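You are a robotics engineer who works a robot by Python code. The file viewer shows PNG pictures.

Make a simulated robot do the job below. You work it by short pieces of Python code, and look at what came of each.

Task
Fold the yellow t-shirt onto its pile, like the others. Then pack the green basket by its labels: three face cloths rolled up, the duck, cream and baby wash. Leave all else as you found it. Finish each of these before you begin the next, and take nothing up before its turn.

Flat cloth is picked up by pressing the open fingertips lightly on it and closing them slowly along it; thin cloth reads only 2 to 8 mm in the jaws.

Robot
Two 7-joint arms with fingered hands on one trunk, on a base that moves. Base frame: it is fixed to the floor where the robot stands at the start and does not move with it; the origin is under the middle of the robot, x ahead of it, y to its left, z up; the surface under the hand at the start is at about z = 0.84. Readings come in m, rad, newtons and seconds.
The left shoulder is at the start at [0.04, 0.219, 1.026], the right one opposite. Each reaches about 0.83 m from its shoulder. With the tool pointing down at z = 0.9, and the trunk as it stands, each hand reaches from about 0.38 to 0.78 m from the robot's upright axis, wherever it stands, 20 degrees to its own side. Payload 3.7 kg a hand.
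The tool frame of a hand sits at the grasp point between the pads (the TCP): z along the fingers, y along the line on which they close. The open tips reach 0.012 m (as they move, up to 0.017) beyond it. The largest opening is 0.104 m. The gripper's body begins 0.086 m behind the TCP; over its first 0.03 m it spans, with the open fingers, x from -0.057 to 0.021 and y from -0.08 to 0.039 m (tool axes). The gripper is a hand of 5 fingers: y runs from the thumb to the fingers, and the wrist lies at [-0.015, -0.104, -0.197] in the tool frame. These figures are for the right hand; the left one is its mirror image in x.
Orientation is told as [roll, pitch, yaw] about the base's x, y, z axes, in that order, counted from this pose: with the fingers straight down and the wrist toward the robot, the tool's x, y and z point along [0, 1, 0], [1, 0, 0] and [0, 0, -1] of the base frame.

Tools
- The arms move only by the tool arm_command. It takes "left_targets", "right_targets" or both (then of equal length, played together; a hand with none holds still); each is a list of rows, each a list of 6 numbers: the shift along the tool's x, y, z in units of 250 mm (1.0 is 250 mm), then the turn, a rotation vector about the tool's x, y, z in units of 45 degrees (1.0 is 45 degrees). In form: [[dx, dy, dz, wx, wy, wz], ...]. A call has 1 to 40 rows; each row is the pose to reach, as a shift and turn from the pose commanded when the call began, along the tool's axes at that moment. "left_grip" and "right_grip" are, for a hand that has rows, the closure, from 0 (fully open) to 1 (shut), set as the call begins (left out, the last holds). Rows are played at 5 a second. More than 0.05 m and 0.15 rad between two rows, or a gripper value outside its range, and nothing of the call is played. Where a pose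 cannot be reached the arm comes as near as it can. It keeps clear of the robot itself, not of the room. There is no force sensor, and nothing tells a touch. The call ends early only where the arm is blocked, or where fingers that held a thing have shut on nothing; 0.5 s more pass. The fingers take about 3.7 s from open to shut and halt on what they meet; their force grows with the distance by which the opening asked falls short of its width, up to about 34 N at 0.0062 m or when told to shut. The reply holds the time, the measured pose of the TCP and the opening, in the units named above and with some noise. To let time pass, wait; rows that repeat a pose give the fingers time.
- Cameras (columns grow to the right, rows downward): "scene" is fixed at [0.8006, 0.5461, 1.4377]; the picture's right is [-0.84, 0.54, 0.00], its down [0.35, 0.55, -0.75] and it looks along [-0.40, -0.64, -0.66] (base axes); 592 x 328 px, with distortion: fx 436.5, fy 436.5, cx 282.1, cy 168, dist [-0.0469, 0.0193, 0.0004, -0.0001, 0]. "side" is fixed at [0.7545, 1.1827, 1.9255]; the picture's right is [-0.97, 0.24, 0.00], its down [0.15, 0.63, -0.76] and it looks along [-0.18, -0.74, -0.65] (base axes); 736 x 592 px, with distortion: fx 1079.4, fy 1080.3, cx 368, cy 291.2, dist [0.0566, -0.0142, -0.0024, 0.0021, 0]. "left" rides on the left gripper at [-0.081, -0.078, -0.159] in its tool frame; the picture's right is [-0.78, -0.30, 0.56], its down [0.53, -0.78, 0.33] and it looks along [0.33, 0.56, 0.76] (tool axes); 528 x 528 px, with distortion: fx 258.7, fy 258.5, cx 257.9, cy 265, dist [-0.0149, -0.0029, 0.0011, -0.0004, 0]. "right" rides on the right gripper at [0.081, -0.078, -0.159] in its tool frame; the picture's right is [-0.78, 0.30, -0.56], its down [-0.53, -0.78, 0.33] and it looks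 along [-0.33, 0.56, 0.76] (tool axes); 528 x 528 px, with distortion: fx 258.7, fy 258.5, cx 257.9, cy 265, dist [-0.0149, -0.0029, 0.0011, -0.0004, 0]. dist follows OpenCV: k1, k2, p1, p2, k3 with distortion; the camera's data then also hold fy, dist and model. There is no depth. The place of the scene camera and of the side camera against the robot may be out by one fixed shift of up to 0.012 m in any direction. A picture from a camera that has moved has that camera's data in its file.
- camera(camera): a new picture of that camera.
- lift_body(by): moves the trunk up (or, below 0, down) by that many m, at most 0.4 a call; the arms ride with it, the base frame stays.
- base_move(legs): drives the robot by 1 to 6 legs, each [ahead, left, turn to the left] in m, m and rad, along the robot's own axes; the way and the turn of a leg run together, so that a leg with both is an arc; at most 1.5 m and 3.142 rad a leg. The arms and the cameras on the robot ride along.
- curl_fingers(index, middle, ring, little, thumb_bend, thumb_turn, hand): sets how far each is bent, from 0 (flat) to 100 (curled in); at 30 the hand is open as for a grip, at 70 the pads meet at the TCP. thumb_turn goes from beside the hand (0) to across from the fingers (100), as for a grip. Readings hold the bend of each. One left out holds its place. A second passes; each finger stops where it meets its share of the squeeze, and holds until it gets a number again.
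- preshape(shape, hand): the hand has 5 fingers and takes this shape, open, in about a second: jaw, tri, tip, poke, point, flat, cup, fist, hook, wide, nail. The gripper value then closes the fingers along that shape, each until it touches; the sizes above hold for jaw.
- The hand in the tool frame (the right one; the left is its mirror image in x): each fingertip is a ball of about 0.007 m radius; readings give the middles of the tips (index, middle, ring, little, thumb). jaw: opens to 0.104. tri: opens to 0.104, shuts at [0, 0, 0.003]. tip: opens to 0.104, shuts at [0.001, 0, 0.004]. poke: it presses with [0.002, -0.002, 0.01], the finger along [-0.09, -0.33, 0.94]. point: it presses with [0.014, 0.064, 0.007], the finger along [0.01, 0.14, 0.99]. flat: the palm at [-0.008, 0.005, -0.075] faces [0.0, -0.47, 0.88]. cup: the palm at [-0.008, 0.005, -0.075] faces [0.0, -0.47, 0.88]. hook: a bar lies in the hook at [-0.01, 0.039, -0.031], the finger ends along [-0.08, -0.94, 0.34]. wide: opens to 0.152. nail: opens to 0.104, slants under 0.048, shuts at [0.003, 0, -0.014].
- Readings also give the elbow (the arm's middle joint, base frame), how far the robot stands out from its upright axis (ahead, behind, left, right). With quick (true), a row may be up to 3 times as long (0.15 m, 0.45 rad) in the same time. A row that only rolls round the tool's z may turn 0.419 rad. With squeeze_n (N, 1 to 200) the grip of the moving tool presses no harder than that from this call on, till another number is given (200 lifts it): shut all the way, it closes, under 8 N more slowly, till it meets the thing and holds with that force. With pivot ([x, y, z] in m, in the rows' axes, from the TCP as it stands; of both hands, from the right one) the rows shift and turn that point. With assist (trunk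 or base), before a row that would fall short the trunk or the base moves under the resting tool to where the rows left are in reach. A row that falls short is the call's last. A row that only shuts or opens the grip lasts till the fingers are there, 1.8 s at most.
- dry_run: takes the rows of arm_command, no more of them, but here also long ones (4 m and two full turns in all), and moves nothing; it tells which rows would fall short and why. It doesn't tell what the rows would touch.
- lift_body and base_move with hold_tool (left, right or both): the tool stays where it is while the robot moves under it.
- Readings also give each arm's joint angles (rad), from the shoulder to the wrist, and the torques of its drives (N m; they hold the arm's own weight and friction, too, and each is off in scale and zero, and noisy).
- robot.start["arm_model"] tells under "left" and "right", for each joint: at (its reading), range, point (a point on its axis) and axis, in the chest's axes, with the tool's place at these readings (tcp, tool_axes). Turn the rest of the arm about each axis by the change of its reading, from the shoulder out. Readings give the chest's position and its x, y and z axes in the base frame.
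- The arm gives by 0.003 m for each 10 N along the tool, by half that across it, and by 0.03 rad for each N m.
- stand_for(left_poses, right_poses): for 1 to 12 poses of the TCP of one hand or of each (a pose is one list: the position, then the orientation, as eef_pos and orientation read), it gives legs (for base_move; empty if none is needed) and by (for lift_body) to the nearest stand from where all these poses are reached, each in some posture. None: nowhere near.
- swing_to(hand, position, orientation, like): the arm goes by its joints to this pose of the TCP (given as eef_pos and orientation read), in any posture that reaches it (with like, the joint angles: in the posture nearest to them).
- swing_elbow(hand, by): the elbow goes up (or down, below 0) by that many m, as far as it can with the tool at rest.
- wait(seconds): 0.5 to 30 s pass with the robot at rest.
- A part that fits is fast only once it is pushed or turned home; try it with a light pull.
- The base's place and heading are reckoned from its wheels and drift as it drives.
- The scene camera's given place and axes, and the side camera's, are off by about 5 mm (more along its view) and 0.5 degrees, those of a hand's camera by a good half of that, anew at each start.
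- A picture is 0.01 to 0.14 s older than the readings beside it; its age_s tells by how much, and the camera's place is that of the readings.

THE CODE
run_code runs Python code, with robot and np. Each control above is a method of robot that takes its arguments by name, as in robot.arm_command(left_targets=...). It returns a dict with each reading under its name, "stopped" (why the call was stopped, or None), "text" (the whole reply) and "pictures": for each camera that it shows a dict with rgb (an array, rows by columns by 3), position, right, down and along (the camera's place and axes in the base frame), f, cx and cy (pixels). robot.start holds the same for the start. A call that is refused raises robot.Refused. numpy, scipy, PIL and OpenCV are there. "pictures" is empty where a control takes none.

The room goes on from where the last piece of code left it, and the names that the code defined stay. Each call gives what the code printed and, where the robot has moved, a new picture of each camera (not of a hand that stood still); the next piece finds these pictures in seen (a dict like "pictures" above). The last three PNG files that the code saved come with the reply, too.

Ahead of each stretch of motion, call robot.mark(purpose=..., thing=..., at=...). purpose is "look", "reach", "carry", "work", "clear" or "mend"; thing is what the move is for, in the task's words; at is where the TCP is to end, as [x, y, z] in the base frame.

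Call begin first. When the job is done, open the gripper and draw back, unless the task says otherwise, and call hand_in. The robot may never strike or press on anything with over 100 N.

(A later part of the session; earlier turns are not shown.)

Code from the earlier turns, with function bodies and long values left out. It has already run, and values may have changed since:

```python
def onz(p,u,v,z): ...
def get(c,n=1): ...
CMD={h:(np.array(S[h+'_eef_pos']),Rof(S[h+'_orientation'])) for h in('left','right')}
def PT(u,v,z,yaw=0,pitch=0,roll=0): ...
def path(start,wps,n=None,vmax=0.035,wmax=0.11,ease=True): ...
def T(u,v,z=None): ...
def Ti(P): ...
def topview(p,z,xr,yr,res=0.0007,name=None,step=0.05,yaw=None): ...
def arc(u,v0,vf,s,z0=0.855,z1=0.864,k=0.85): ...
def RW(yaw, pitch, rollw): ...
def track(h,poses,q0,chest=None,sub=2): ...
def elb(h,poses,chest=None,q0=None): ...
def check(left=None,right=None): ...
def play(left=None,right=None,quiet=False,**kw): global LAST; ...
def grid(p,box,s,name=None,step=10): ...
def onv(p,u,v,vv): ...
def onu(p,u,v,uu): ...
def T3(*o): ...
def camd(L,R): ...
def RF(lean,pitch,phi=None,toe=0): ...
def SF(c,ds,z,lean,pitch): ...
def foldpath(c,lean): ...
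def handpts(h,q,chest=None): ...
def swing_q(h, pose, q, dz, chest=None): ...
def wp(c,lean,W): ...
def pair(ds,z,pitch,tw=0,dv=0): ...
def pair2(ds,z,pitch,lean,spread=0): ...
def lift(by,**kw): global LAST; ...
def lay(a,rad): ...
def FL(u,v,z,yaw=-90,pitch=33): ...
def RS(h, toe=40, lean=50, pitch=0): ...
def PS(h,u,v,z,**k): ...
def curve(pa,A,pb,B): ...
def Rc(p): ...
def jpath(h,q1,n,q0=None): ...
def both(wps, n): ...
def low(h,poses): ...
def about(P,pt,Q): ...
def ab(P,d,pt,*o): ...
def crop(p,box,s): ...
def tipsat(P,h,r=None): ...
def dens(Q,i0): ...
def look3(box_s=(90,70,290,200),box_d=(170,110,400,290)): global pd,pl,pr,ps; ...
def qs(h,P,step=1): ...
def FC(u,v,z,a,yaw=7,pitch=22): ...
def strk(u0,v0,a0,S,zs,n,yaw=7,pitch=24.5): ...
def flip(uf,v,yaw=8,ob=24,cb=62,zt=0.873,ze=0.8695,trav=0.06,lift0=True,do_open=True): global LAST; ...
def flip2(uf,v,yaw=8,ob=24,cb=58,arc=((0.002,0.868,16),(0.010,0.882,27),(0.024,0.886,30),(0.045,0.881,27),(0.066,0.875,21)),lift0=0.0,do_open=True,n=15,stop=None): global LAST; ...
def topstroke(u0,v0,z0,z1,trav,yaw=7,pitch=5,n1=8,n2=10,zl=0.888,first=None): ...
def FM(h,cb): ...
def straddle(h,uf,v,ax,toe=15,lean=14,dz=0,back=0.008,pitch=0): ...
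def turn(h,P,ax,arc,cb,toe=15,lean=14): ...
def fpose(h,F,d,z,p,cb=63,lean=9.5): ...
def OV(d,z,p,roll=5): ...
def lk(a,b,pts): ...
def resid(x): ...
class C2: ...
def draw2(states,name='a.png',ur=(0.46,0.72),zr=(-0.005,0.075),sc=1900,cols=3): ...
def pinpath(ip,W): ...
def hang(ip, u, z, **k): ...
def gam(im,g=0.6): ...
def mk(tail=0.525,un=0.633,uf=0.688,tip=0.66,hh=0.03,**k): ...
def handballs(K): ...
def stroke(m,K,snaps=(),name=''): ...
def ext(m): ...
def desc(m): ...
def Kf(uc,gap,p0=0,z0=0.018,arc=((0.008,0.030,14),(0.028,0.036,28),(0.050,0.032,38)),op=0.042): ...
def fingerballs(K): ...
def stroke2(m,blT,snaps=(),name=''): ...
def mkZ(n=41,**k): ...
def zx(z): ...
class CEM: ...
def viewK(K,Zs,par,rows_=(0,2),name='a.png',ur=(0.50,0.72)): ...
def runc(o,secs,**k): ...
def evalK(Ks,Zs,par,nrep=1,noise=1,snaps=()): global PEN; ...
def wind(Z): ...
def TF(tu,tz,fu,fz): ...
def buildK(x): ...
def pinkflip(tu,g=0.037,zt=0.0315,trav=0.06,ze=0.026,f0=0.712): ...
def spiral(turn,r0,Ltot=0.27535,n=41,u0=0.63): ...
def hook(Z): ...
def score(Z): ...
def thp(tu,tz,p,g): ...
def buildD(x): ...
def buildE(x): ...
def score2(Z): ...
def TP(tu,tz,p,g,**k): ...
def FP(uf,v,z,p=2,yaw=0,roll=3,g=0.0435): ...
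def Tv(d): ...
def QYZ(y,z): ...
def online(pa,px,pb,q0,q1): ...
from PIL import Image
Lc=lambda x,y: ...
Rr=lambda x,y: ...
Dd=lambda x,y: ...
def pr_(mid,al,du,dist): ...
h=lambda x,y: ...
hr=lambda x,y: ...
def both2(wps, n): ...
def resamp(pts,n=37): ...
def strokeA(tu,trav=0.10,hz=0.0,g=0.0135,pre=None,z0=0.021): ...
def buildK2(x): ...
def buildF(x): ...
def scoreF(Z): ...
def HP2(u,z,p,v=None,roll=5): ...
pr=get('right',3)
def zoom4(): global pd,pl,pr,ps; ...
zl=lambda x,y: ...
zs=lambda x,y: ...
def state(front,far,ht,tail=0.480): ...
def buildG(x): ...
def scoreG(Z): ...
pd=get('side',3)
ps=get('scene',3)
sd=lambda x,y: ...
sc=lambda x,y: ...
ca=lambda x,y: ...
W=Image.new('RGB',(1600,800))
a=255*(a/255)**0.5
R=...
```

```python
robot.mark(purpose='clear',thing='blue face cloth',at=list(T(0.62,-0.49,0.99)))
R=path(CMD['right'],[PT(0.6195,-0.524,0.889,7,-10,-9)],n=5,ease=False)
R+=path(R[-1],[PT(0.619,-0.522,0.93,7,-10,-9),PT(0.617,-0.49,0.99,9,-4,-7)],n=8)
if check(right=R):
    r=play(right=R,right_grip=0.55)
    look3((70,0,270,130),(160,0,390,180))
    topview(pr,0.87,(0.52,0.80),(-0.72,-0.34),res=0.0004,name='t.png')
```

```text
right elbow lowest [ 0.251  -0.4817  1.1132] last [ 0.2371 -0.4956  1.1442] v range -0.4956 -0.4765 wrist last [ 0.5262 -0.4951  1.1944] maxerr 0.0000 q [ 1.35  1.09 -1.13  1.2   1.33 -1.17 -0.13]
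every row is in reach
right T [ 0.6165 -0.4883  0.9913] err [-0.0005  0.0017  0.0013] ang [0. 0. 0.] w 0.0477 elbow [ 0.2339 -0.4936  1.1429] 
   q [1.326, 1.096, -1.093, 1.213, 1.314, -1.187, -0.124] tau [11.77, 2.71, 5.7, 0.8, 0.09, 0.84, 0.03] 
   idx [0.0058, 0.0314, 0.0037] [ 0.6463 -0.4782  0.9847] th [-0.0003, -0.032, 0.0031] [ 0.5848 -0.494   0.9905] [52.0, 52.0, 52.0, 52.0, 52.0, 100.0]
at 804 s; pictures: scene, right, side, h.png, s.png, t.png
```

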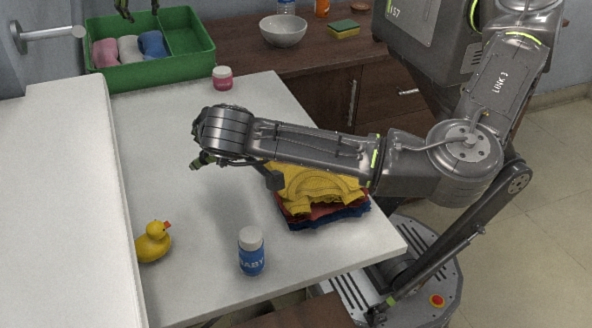

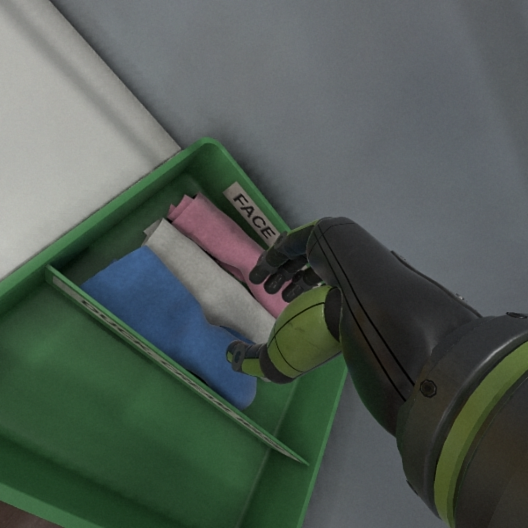

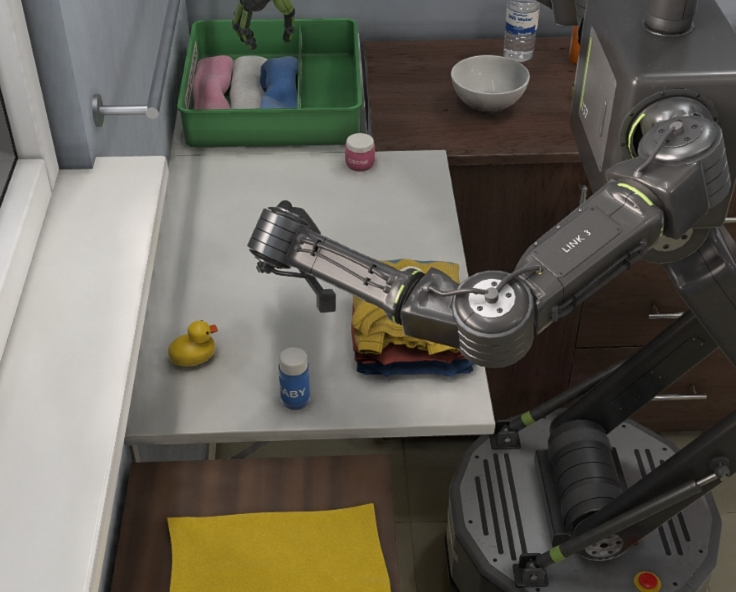

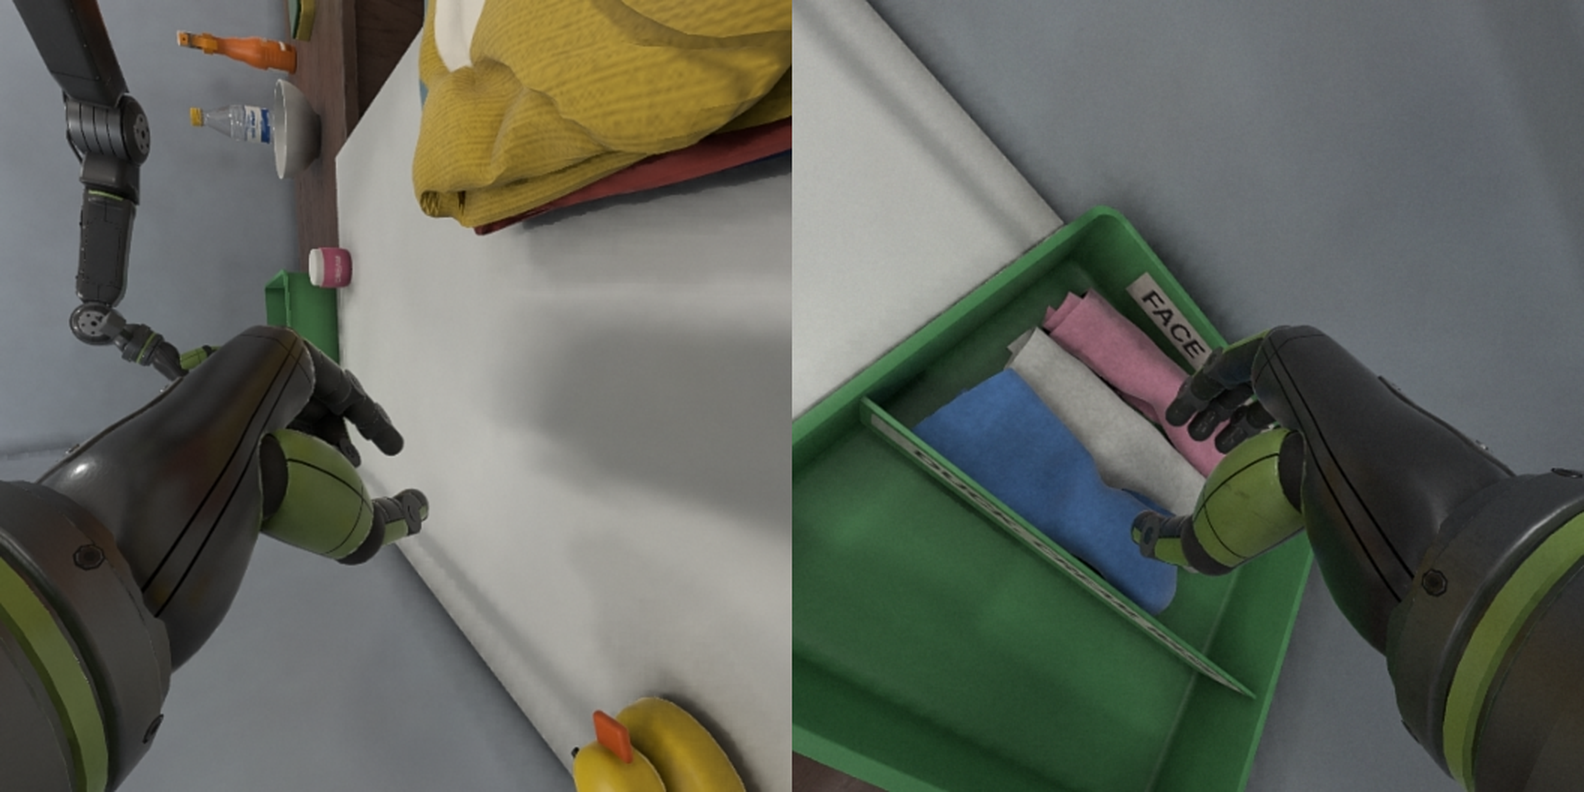

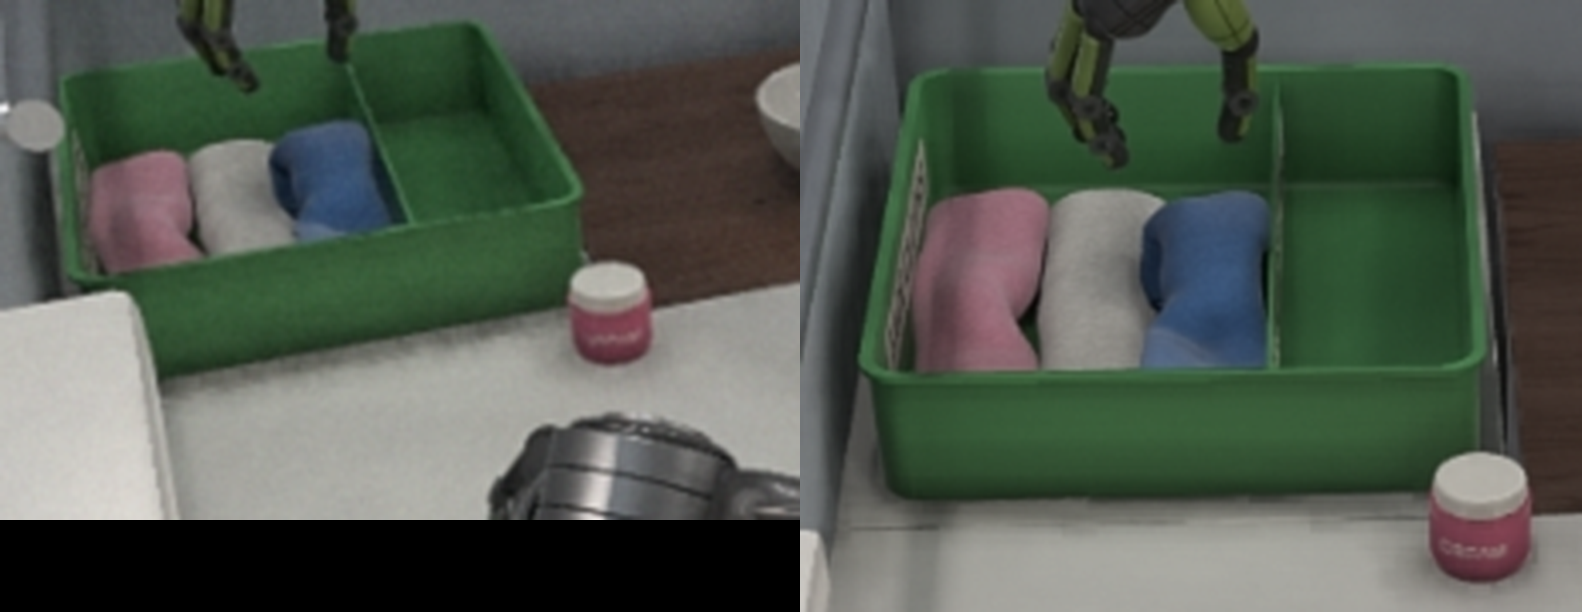

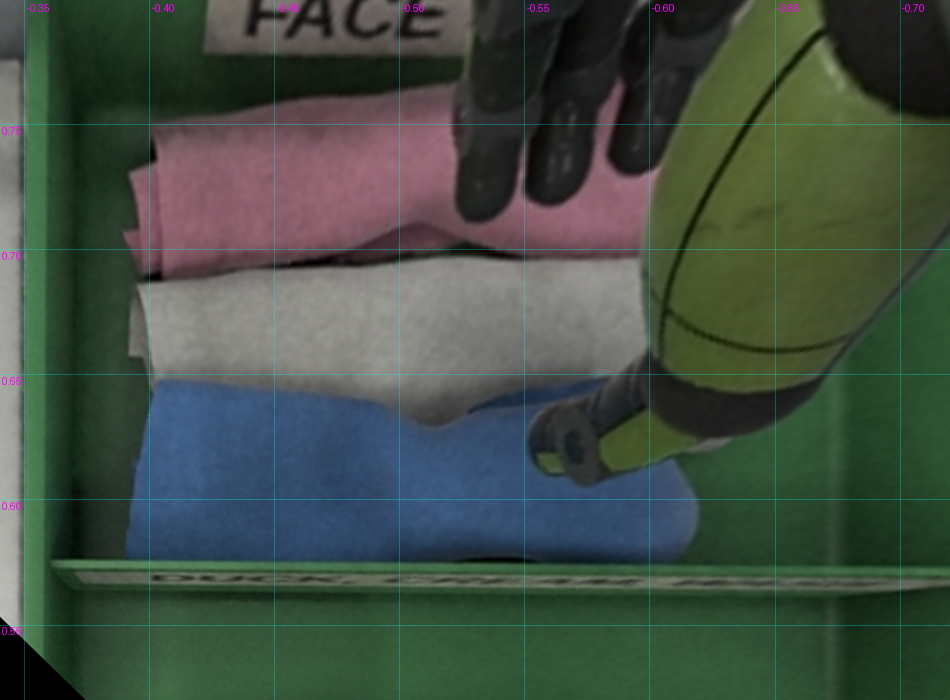

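```python
pd=get('side',4); ps=get('scene',4); pr=get('right',3)
W=Image.new('RGB',(1600,800)); W.paste(crop(pd,(230,40,310,120),10),(0,0)); W.paste(crop(ps,(115,15,180,80),12.3),(800,0))
a=np.array(W).astype(float); a=255*(a/255)**0.6; Image.fromarray(a.astype(np.uint8)).save('a.png')
a=np.array(crop(pr,(150,290,290,430),7.5)).astype(float); a=255*(a/255)**0.6; Image.fromarray(a.astype(np.uint8)).save('b.png')
print(T3((pd,*sd(1235,193)),(ps,*sc(335,122))), T3((pd,*sd(1235,193)),(pr,*hr(1175,585))), T3((pd,*sd(1150,220)),(ps,*sc(272,152))),T3((pd,*sd(1155,312)),(ps,*sc(297,218))))
```

```text
(array([ 0.59  , -0.5931,  0.8953]), [0.0001, 0.0001]) (array([ 0.5934, -0.5943,  0.8964]), [0.0036, 0.0036]) (array([ 0.6392, -0.5883,  0.8817]), [0.0002, 0.0002]) (array([ 0.6347, -0.52  ,  0.8607]), [0.0012, 0.0012])
at 804 s; pictures: a.png, b.png
```

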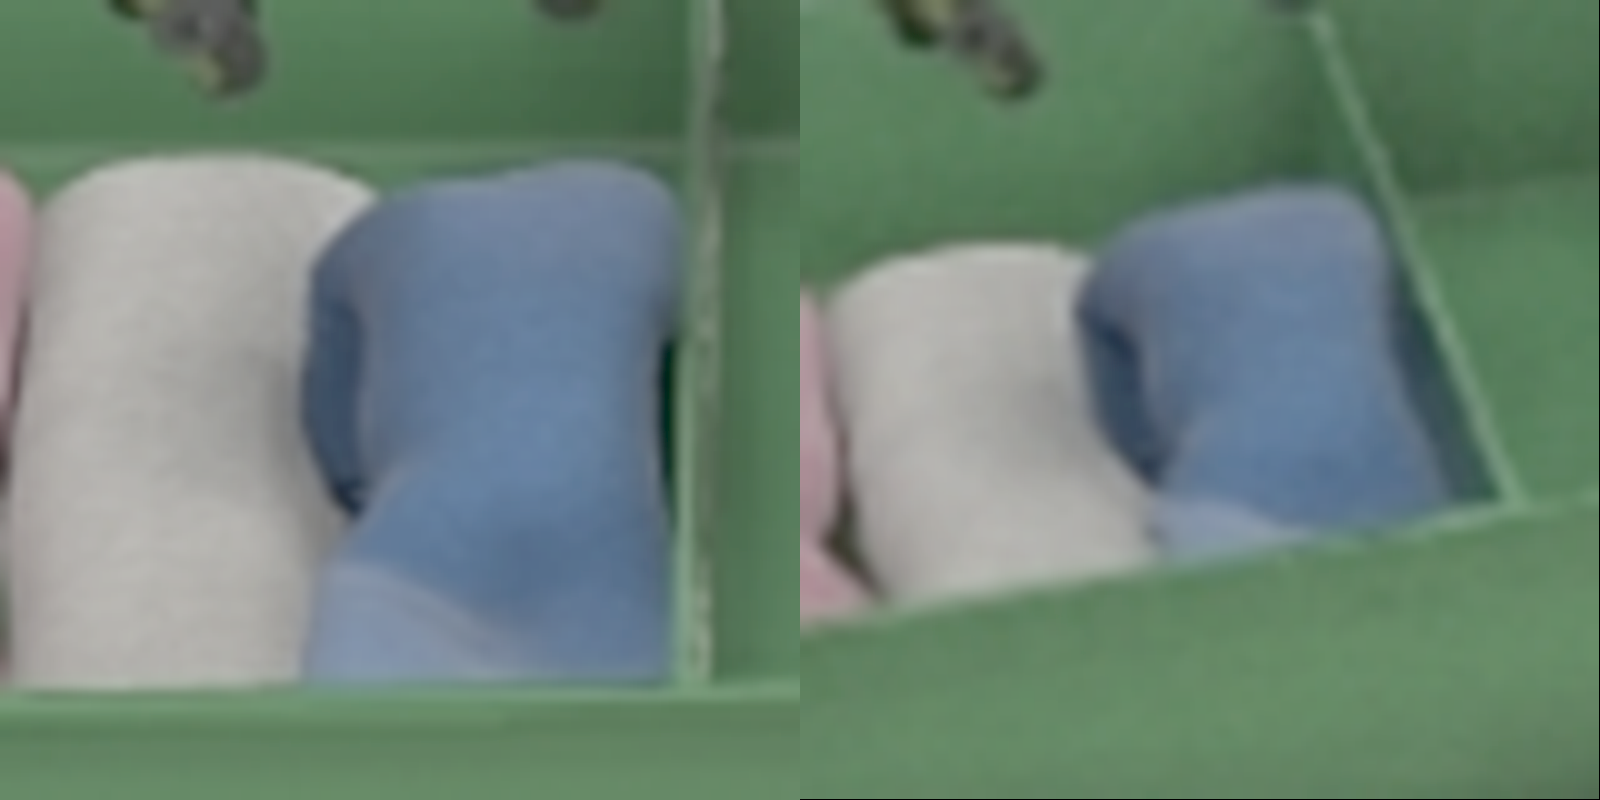

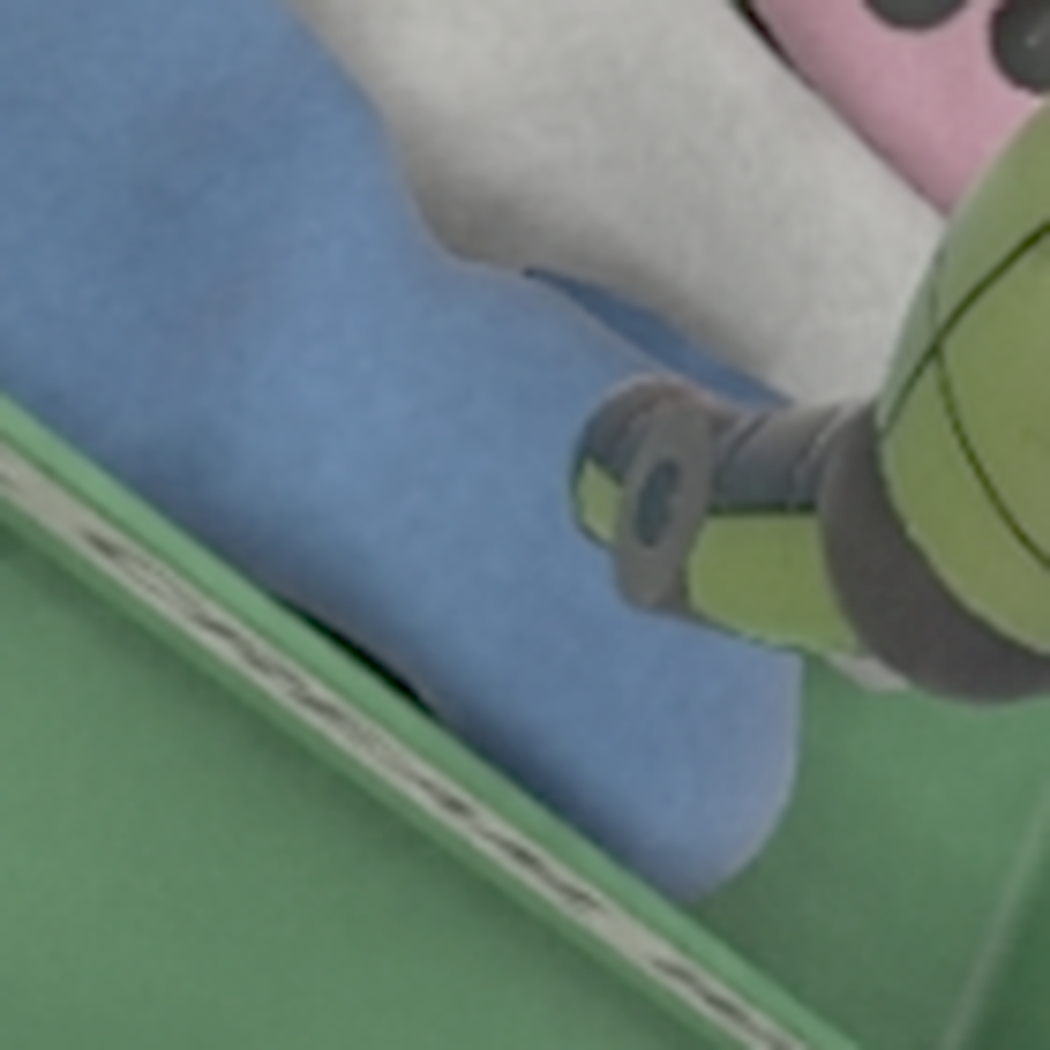

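```python
print([Ti(onz(pr,*hr(*q),0.905)).round(4).tolist() for q in [(868,398),(1080,560),(1160,618),(1254,695)]])
G=PT(0.615,-0.553,0.876,2,-10,-9)
robot.mark(purpose='mend',thing='blue face cloth',at=list(G[0]))
H=PT(0.6155,-0.551,0.915,2,-10,-9)
print(tipsat(G,'right'))
R=path(CMD['right'],[PT(0.616,-0.535,0.955,4,-8,-8),H],n=7)
if check(right=R+[G]):
    r=play(right=R,right_grip=0.57,squeeze_n=10)
    pd=get('side',2); ps=get('scene',2); pr=get('right',2)
    W=Image.new('RGB',(1600,800)); W.paste(crop(pd,(230,30,310,110),10),(0,0)); W.paste(crop(pr,(150,250,330,430),4.44),(800,0))
    a=np.array(W).astype(float); a=255*(a/255)**0.6; Image.fromarray(a.astype(np.uint8)).save('a.png')
```

```text
[[0.5708, -0.3673, 0.905], [0.5703, -0.5141, 0.905], [0.5711, -0.5895, 0.905], [0.5669, -0.7063, 0.905]]
[[ 0.6449 -0.5468  0.8661]
 [ 0.6457 -0.5631  0.8686]
 [ 0.6468 -0.5798  0.8742]
 [ 0.6523 -0.592   0.8886]
 [ 0.583  -0.5549  0.8786]]
right elbow lowest [ 0.2606 -0.4737  1.1088] last [ 0.2606 -0.4737  1.1088] v range -0.4934 -0.4737 wrist last [ 0.5458 -0.5393  1.0883] maxerr 0.0000 q [ 1.2   0.97 -1.14  0.85  1.3  -1.03 -0.25]
every row is in reach
right T [ 0.6155 -0.55    0.9157] err [-0.      0.001   0.0007] ang [-0.1  0.  -0.2] w 0.0455 elbow [ 0.2545 -0.4784  1.127 ] 
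   q [1.271, 1.007, -1.154, 0.915, 1.288, -1.108, -0.211] tau [12.85, 4.78, 4.39, 1.27, -0.09, 0.8, 0.1] 
   idx [0.0066, 0.0286, 0.004] [ 0.6426 -0.5432  0.9058] th [0.0001, -0.0298, 0.0026] [ 0.5857 -0.5512  0.9183] [53.0, 53.0, 52.0, 53.0, 53.0, 100.0]
at 806 s; pictures: scene, right, side, a.png
```

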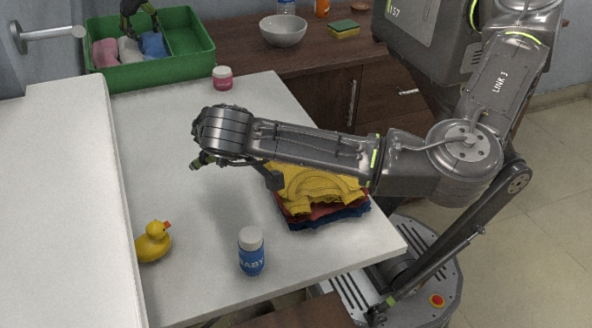

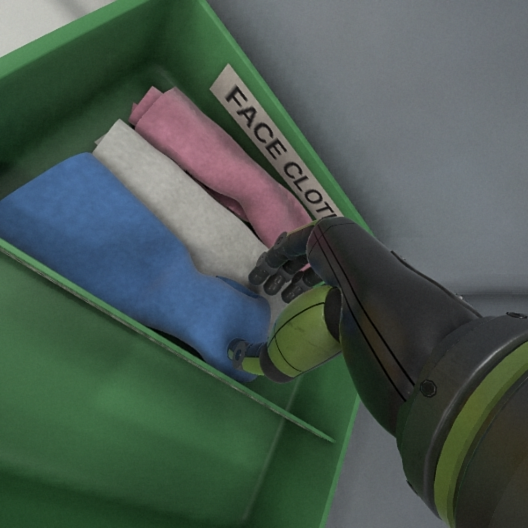

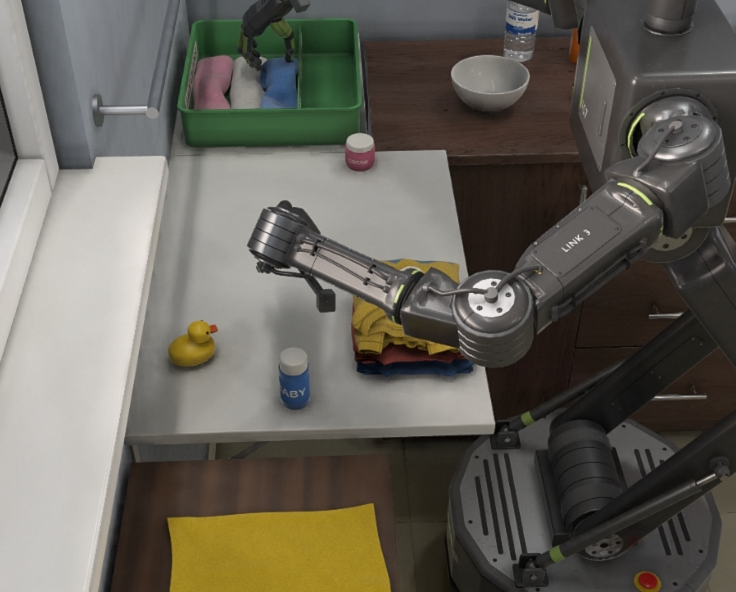

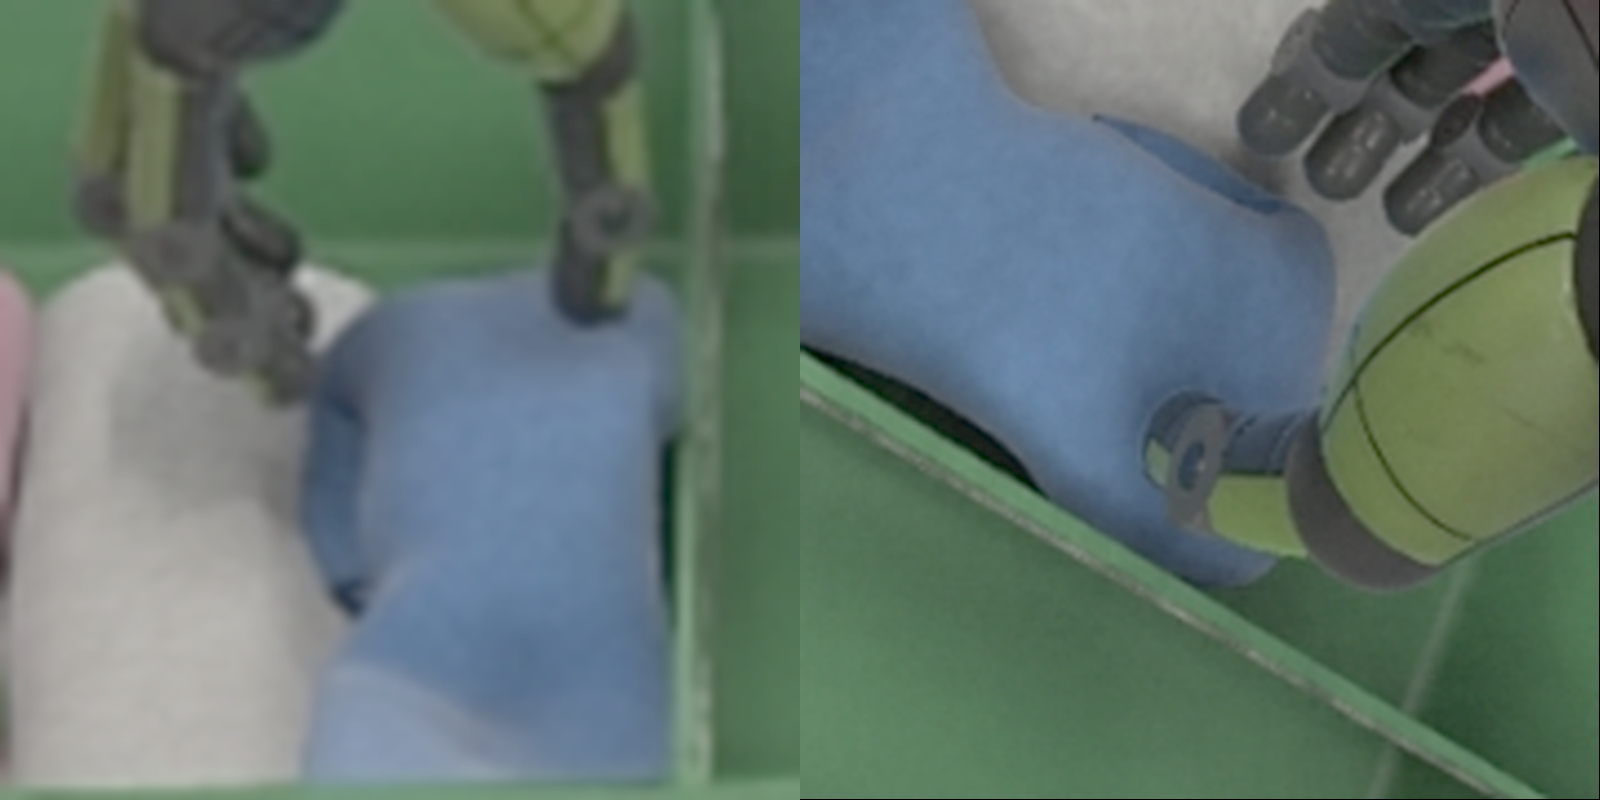

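```python
G=PT(0.6085,-0.546,0.874,2,-8.5,-11)
R=path(CMD['right'],[PT(0.6095,-0.546,0.902,2,-9.5,-11),G],n=7)
r=play(right=R,right_grip=0.63,squeeze_n=10)
print(tipsat(CMD['right'],'right'))
def zb():
    global pd,ps,pr
    pd=get('side',2); ps=get('scene',2); pr=get('right',2)
    W=Image.new('RGB',(1600,1200)); W.paste(crop(pd,(230,30,330,105),8),(0,0)); W.paste(crop(ps,(110,0,200,67),8.9),(800,0)); W.paste(crop(pr,(0,170,400,470),2),(0,600)); W.paste(crop(pr,(170,260,370,410),4),(800,600))
    a=np.array(W).astype(float); a=255*(a/255)**0.6; Image.fromarray(a.astype(np.uint8)).save('a.png')
zb()
```

```text
right T [ 0.6084 -0.5443  0.876 ] err [-0.0001  0.0017  0.002 ] ang [-0.  -0.2 -0.1] w 0.03 elbow [ 0.2405 -0.4842  1.111 ] 
   q [1.161, 1.044, -1.161, 1.011, 1.248, -0.986, -0.134] tau [11.58, 4.97, 3.93, 0.4, -0.09, 0.38, 0.07] 
   idx [0.0056, 0.022, 0.0045] [ 0.6292 -0.539   0.8674] th [0.0001, -0.0187, 0.0018] [ 0.5896 -0.5452  0.8769] [59.0, 58.0, 62.0, 62.0, 60.0, 100.0]
[[ 0.6293 -0.5406  0.8653]
 [ 0.6315 -0.5569  0.8703]
 [ 0.6282 -0.5718  0.8765]
 [ 0.6324 -0.5851  0.8906]
 [ 0.5898 -0.5469  0.875 ]]
at 808 s; pictures: scene, right, side, a.png
```

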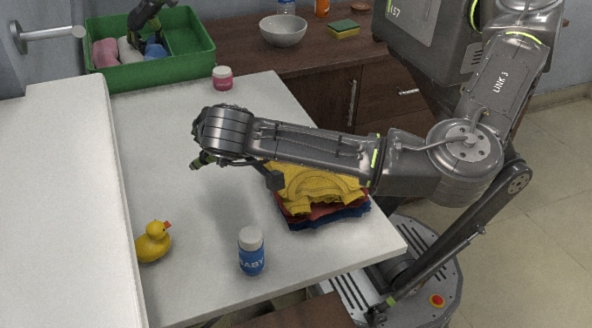

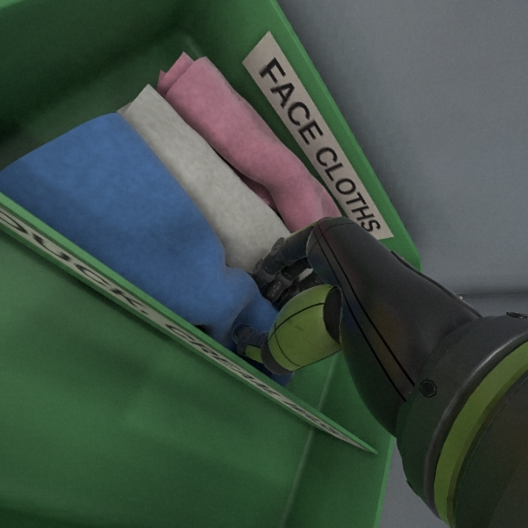

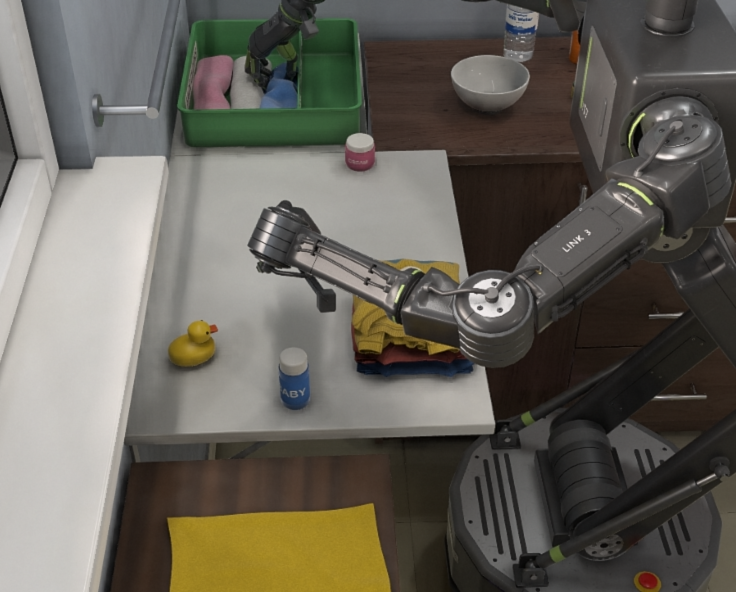

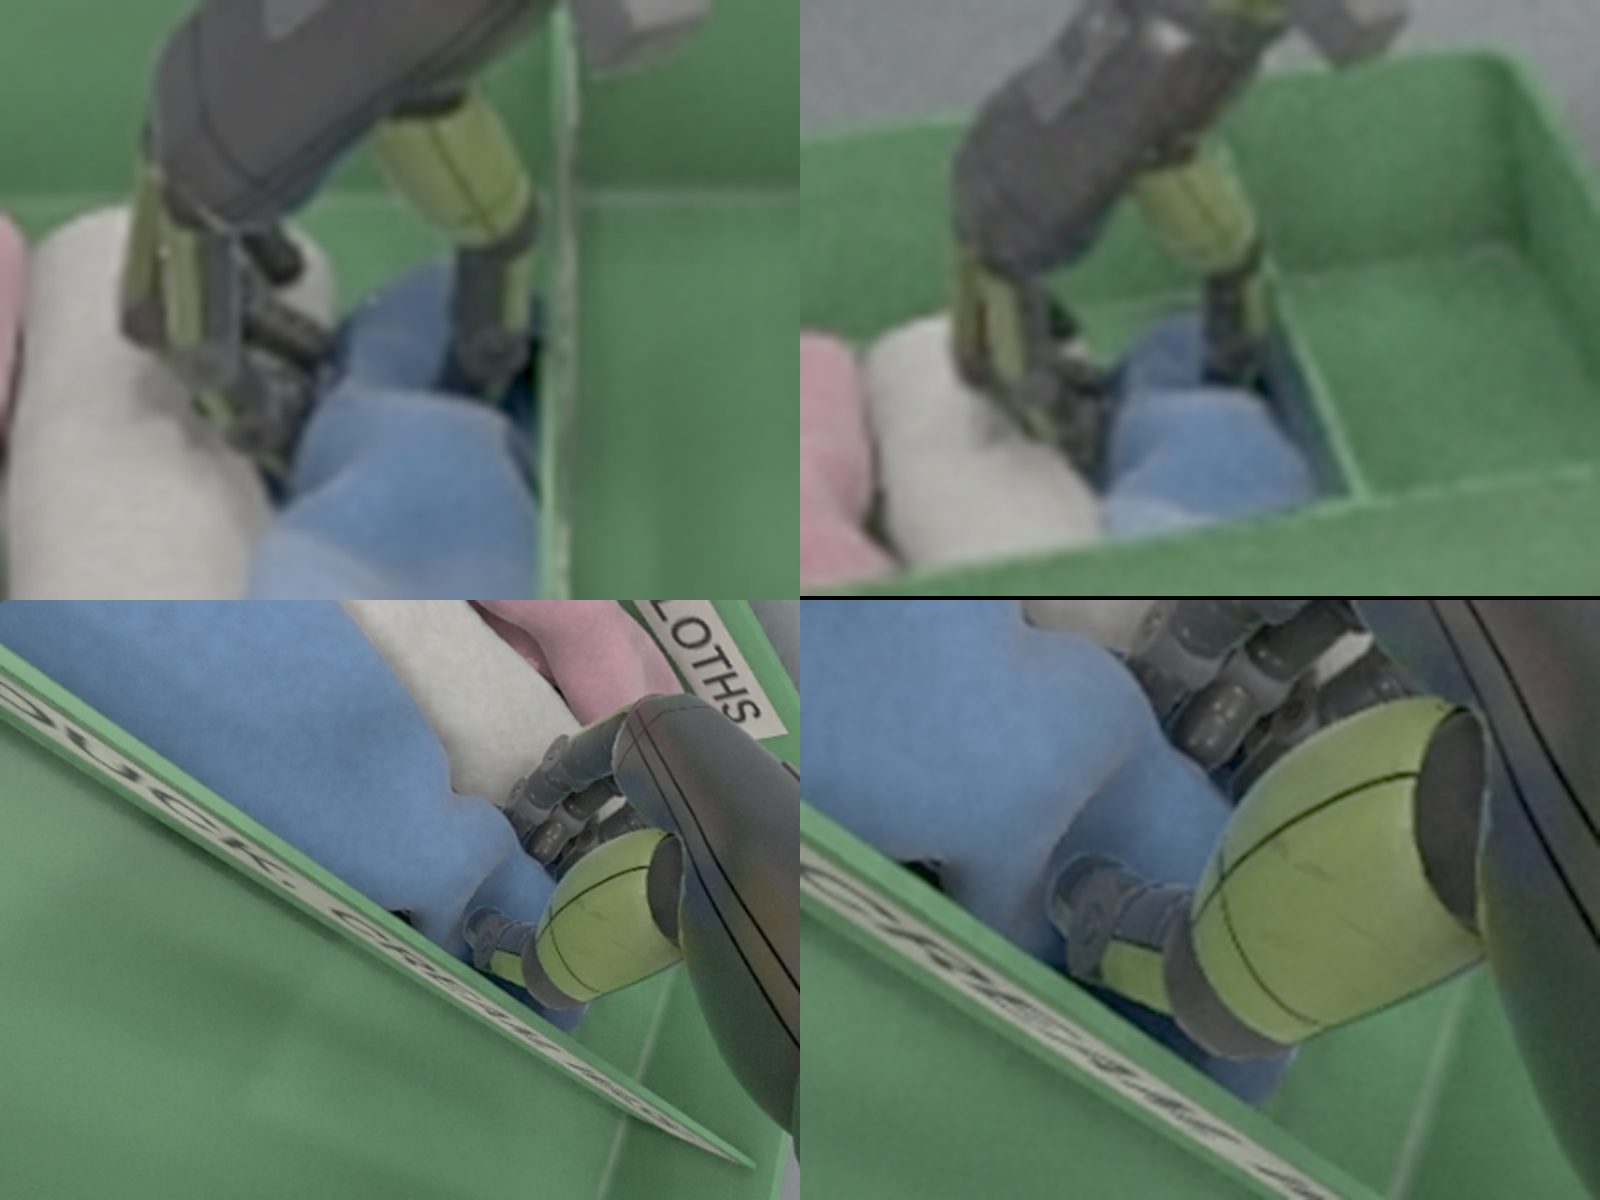

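```python
R=path(CMD['right'],[PT(0.606,-0.546,0.871,2,-10,-11)],n=3,ease=False); R+=[R[-1]]*3
r=play(right=R,right_grip=0.92,squeeze_n=10)
print(r['right_fingertips'])
zb()
```

```text
right T [ 0.6065 -0.5442  0.8733] err [0.0005 0.0018 0.0023] ang [ 0.2 -0.1 -0.1] w 0.0178 elbow [ 0.2451 -0.4815  1.1111] 
   q [1.168, 1.026, -1.164, 0.981, 1.253, -1.012, -0.152] tau [10.96, 5.33, 3.84, 0.47, -0.15, 0.42, 0.06] 
   idx [0.0052, 0.0157, 0.0024] [ 0.6212 -0.539   0.8673] th [0.0005, -0.0097, 0.001] [ 0.5968 -0.5442  0.8739] [65.0, 63.0, 66.0, 66.0, 65.0, 100.0]
[[0.0052, 0.0157, 0.0024], [-0.0109, 0.0169, 0.0038], [-0.0278, 0.0132, 0.0005], [-0.042, 0.0153, -0.0125], [0.0005, -0.0097, 0.001]]
at 810 s; pictures: scene, right, side, a.png
```

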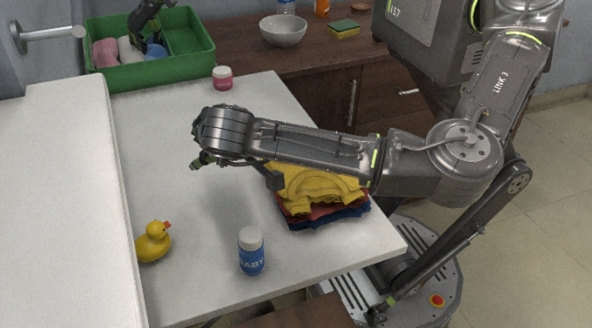

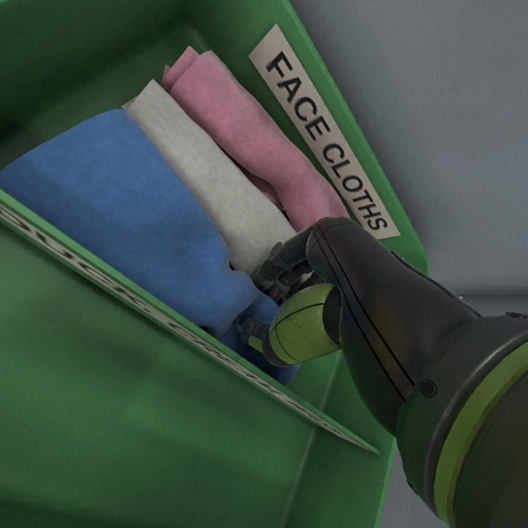

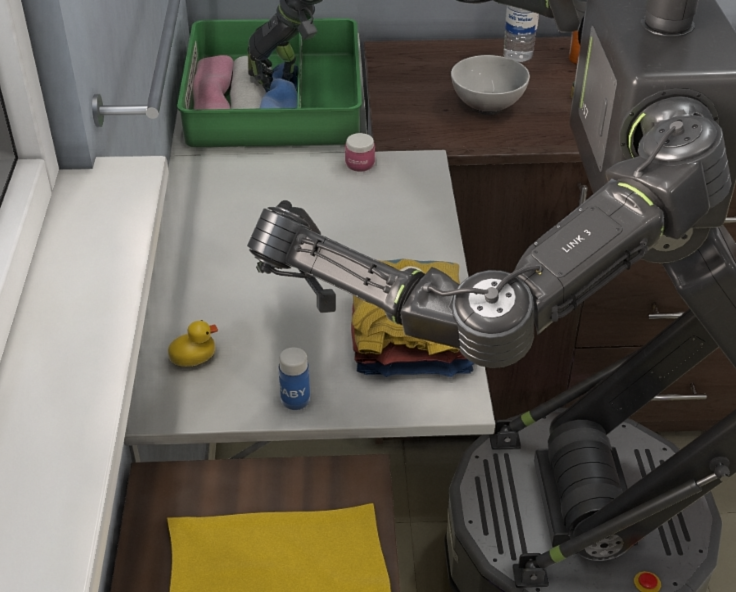

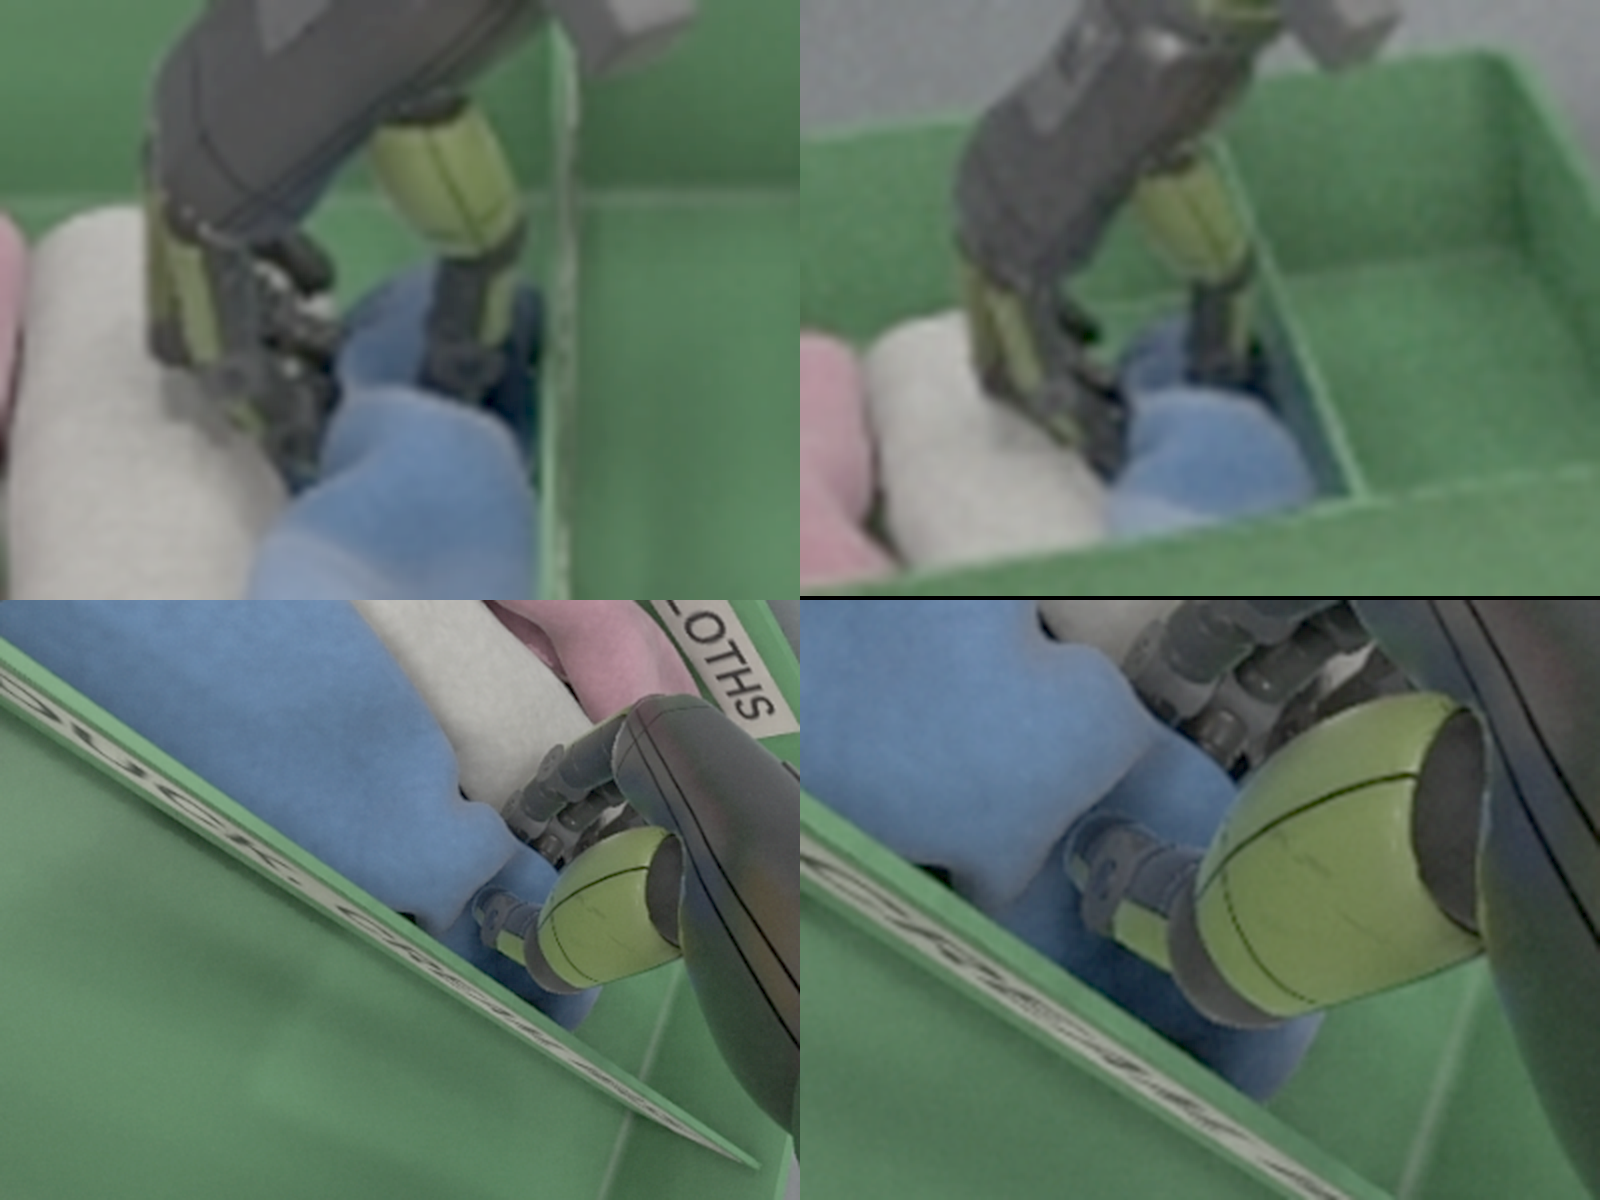

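```python
R=path(CMD['right'],[PT(0.607,-0.543,0.89,2,-9,-13),PT(0.609,-0.536,0.92,3,-6,-18),PT(0.610,-0.528,0.945,4,-4,-23)],n=9)
if check(right=R):
    r=play(right=R,right_grip=1,squeeze_n=10)
    print(r['right_fingertips'])
    zb()
```

```text
right elbow lowest [ 0.245  -0.4844  1.111 ] last [ 0.2229 -0.5011  1.1308] v range -0.5011 -0.4844 wrist last [ 0.5147 -0.4712  1.1392] maxerr 0.0000 q [ 1.24  1.13 -1.2   1.33  0.99 -1.07  0.06]
every row is in reach
right T [ 0.6102 -0.526   0.9458] err [0.0002 0.002  0.0008] ang [ 0.1 -0.1 -0. ] w 0.0133 elbow [ 0.2202 -0.5005  1.1349] 
   q [1.271, 1.145, -1.232, 1.342, 1.0, -1.059, 0.07] tau [12.48, 4.66, 6.24, 0.69, -0.33, 0.63, 0.05] 
   idx [0.006, 0.0145, 0.0044] [ 0.624  -0.5212  0.9384] th [-0.0008, -0.0087, 0.002] [ 0.6016 -0.5281  0.9449] [65.0, 64.0, 69.0, 68.0, 66.0, 100.0]
[[0.006, 0.0145, 0.0044], [-0.011, 0.0147, 0.0042], [-0.0278, 0.0091, -0.0004], [-0.0424, 0.0123, -0.0119], [-0.0008, -0.0087, 0.002]]
at 812 s; pictures: scene, right, side, a.png
```

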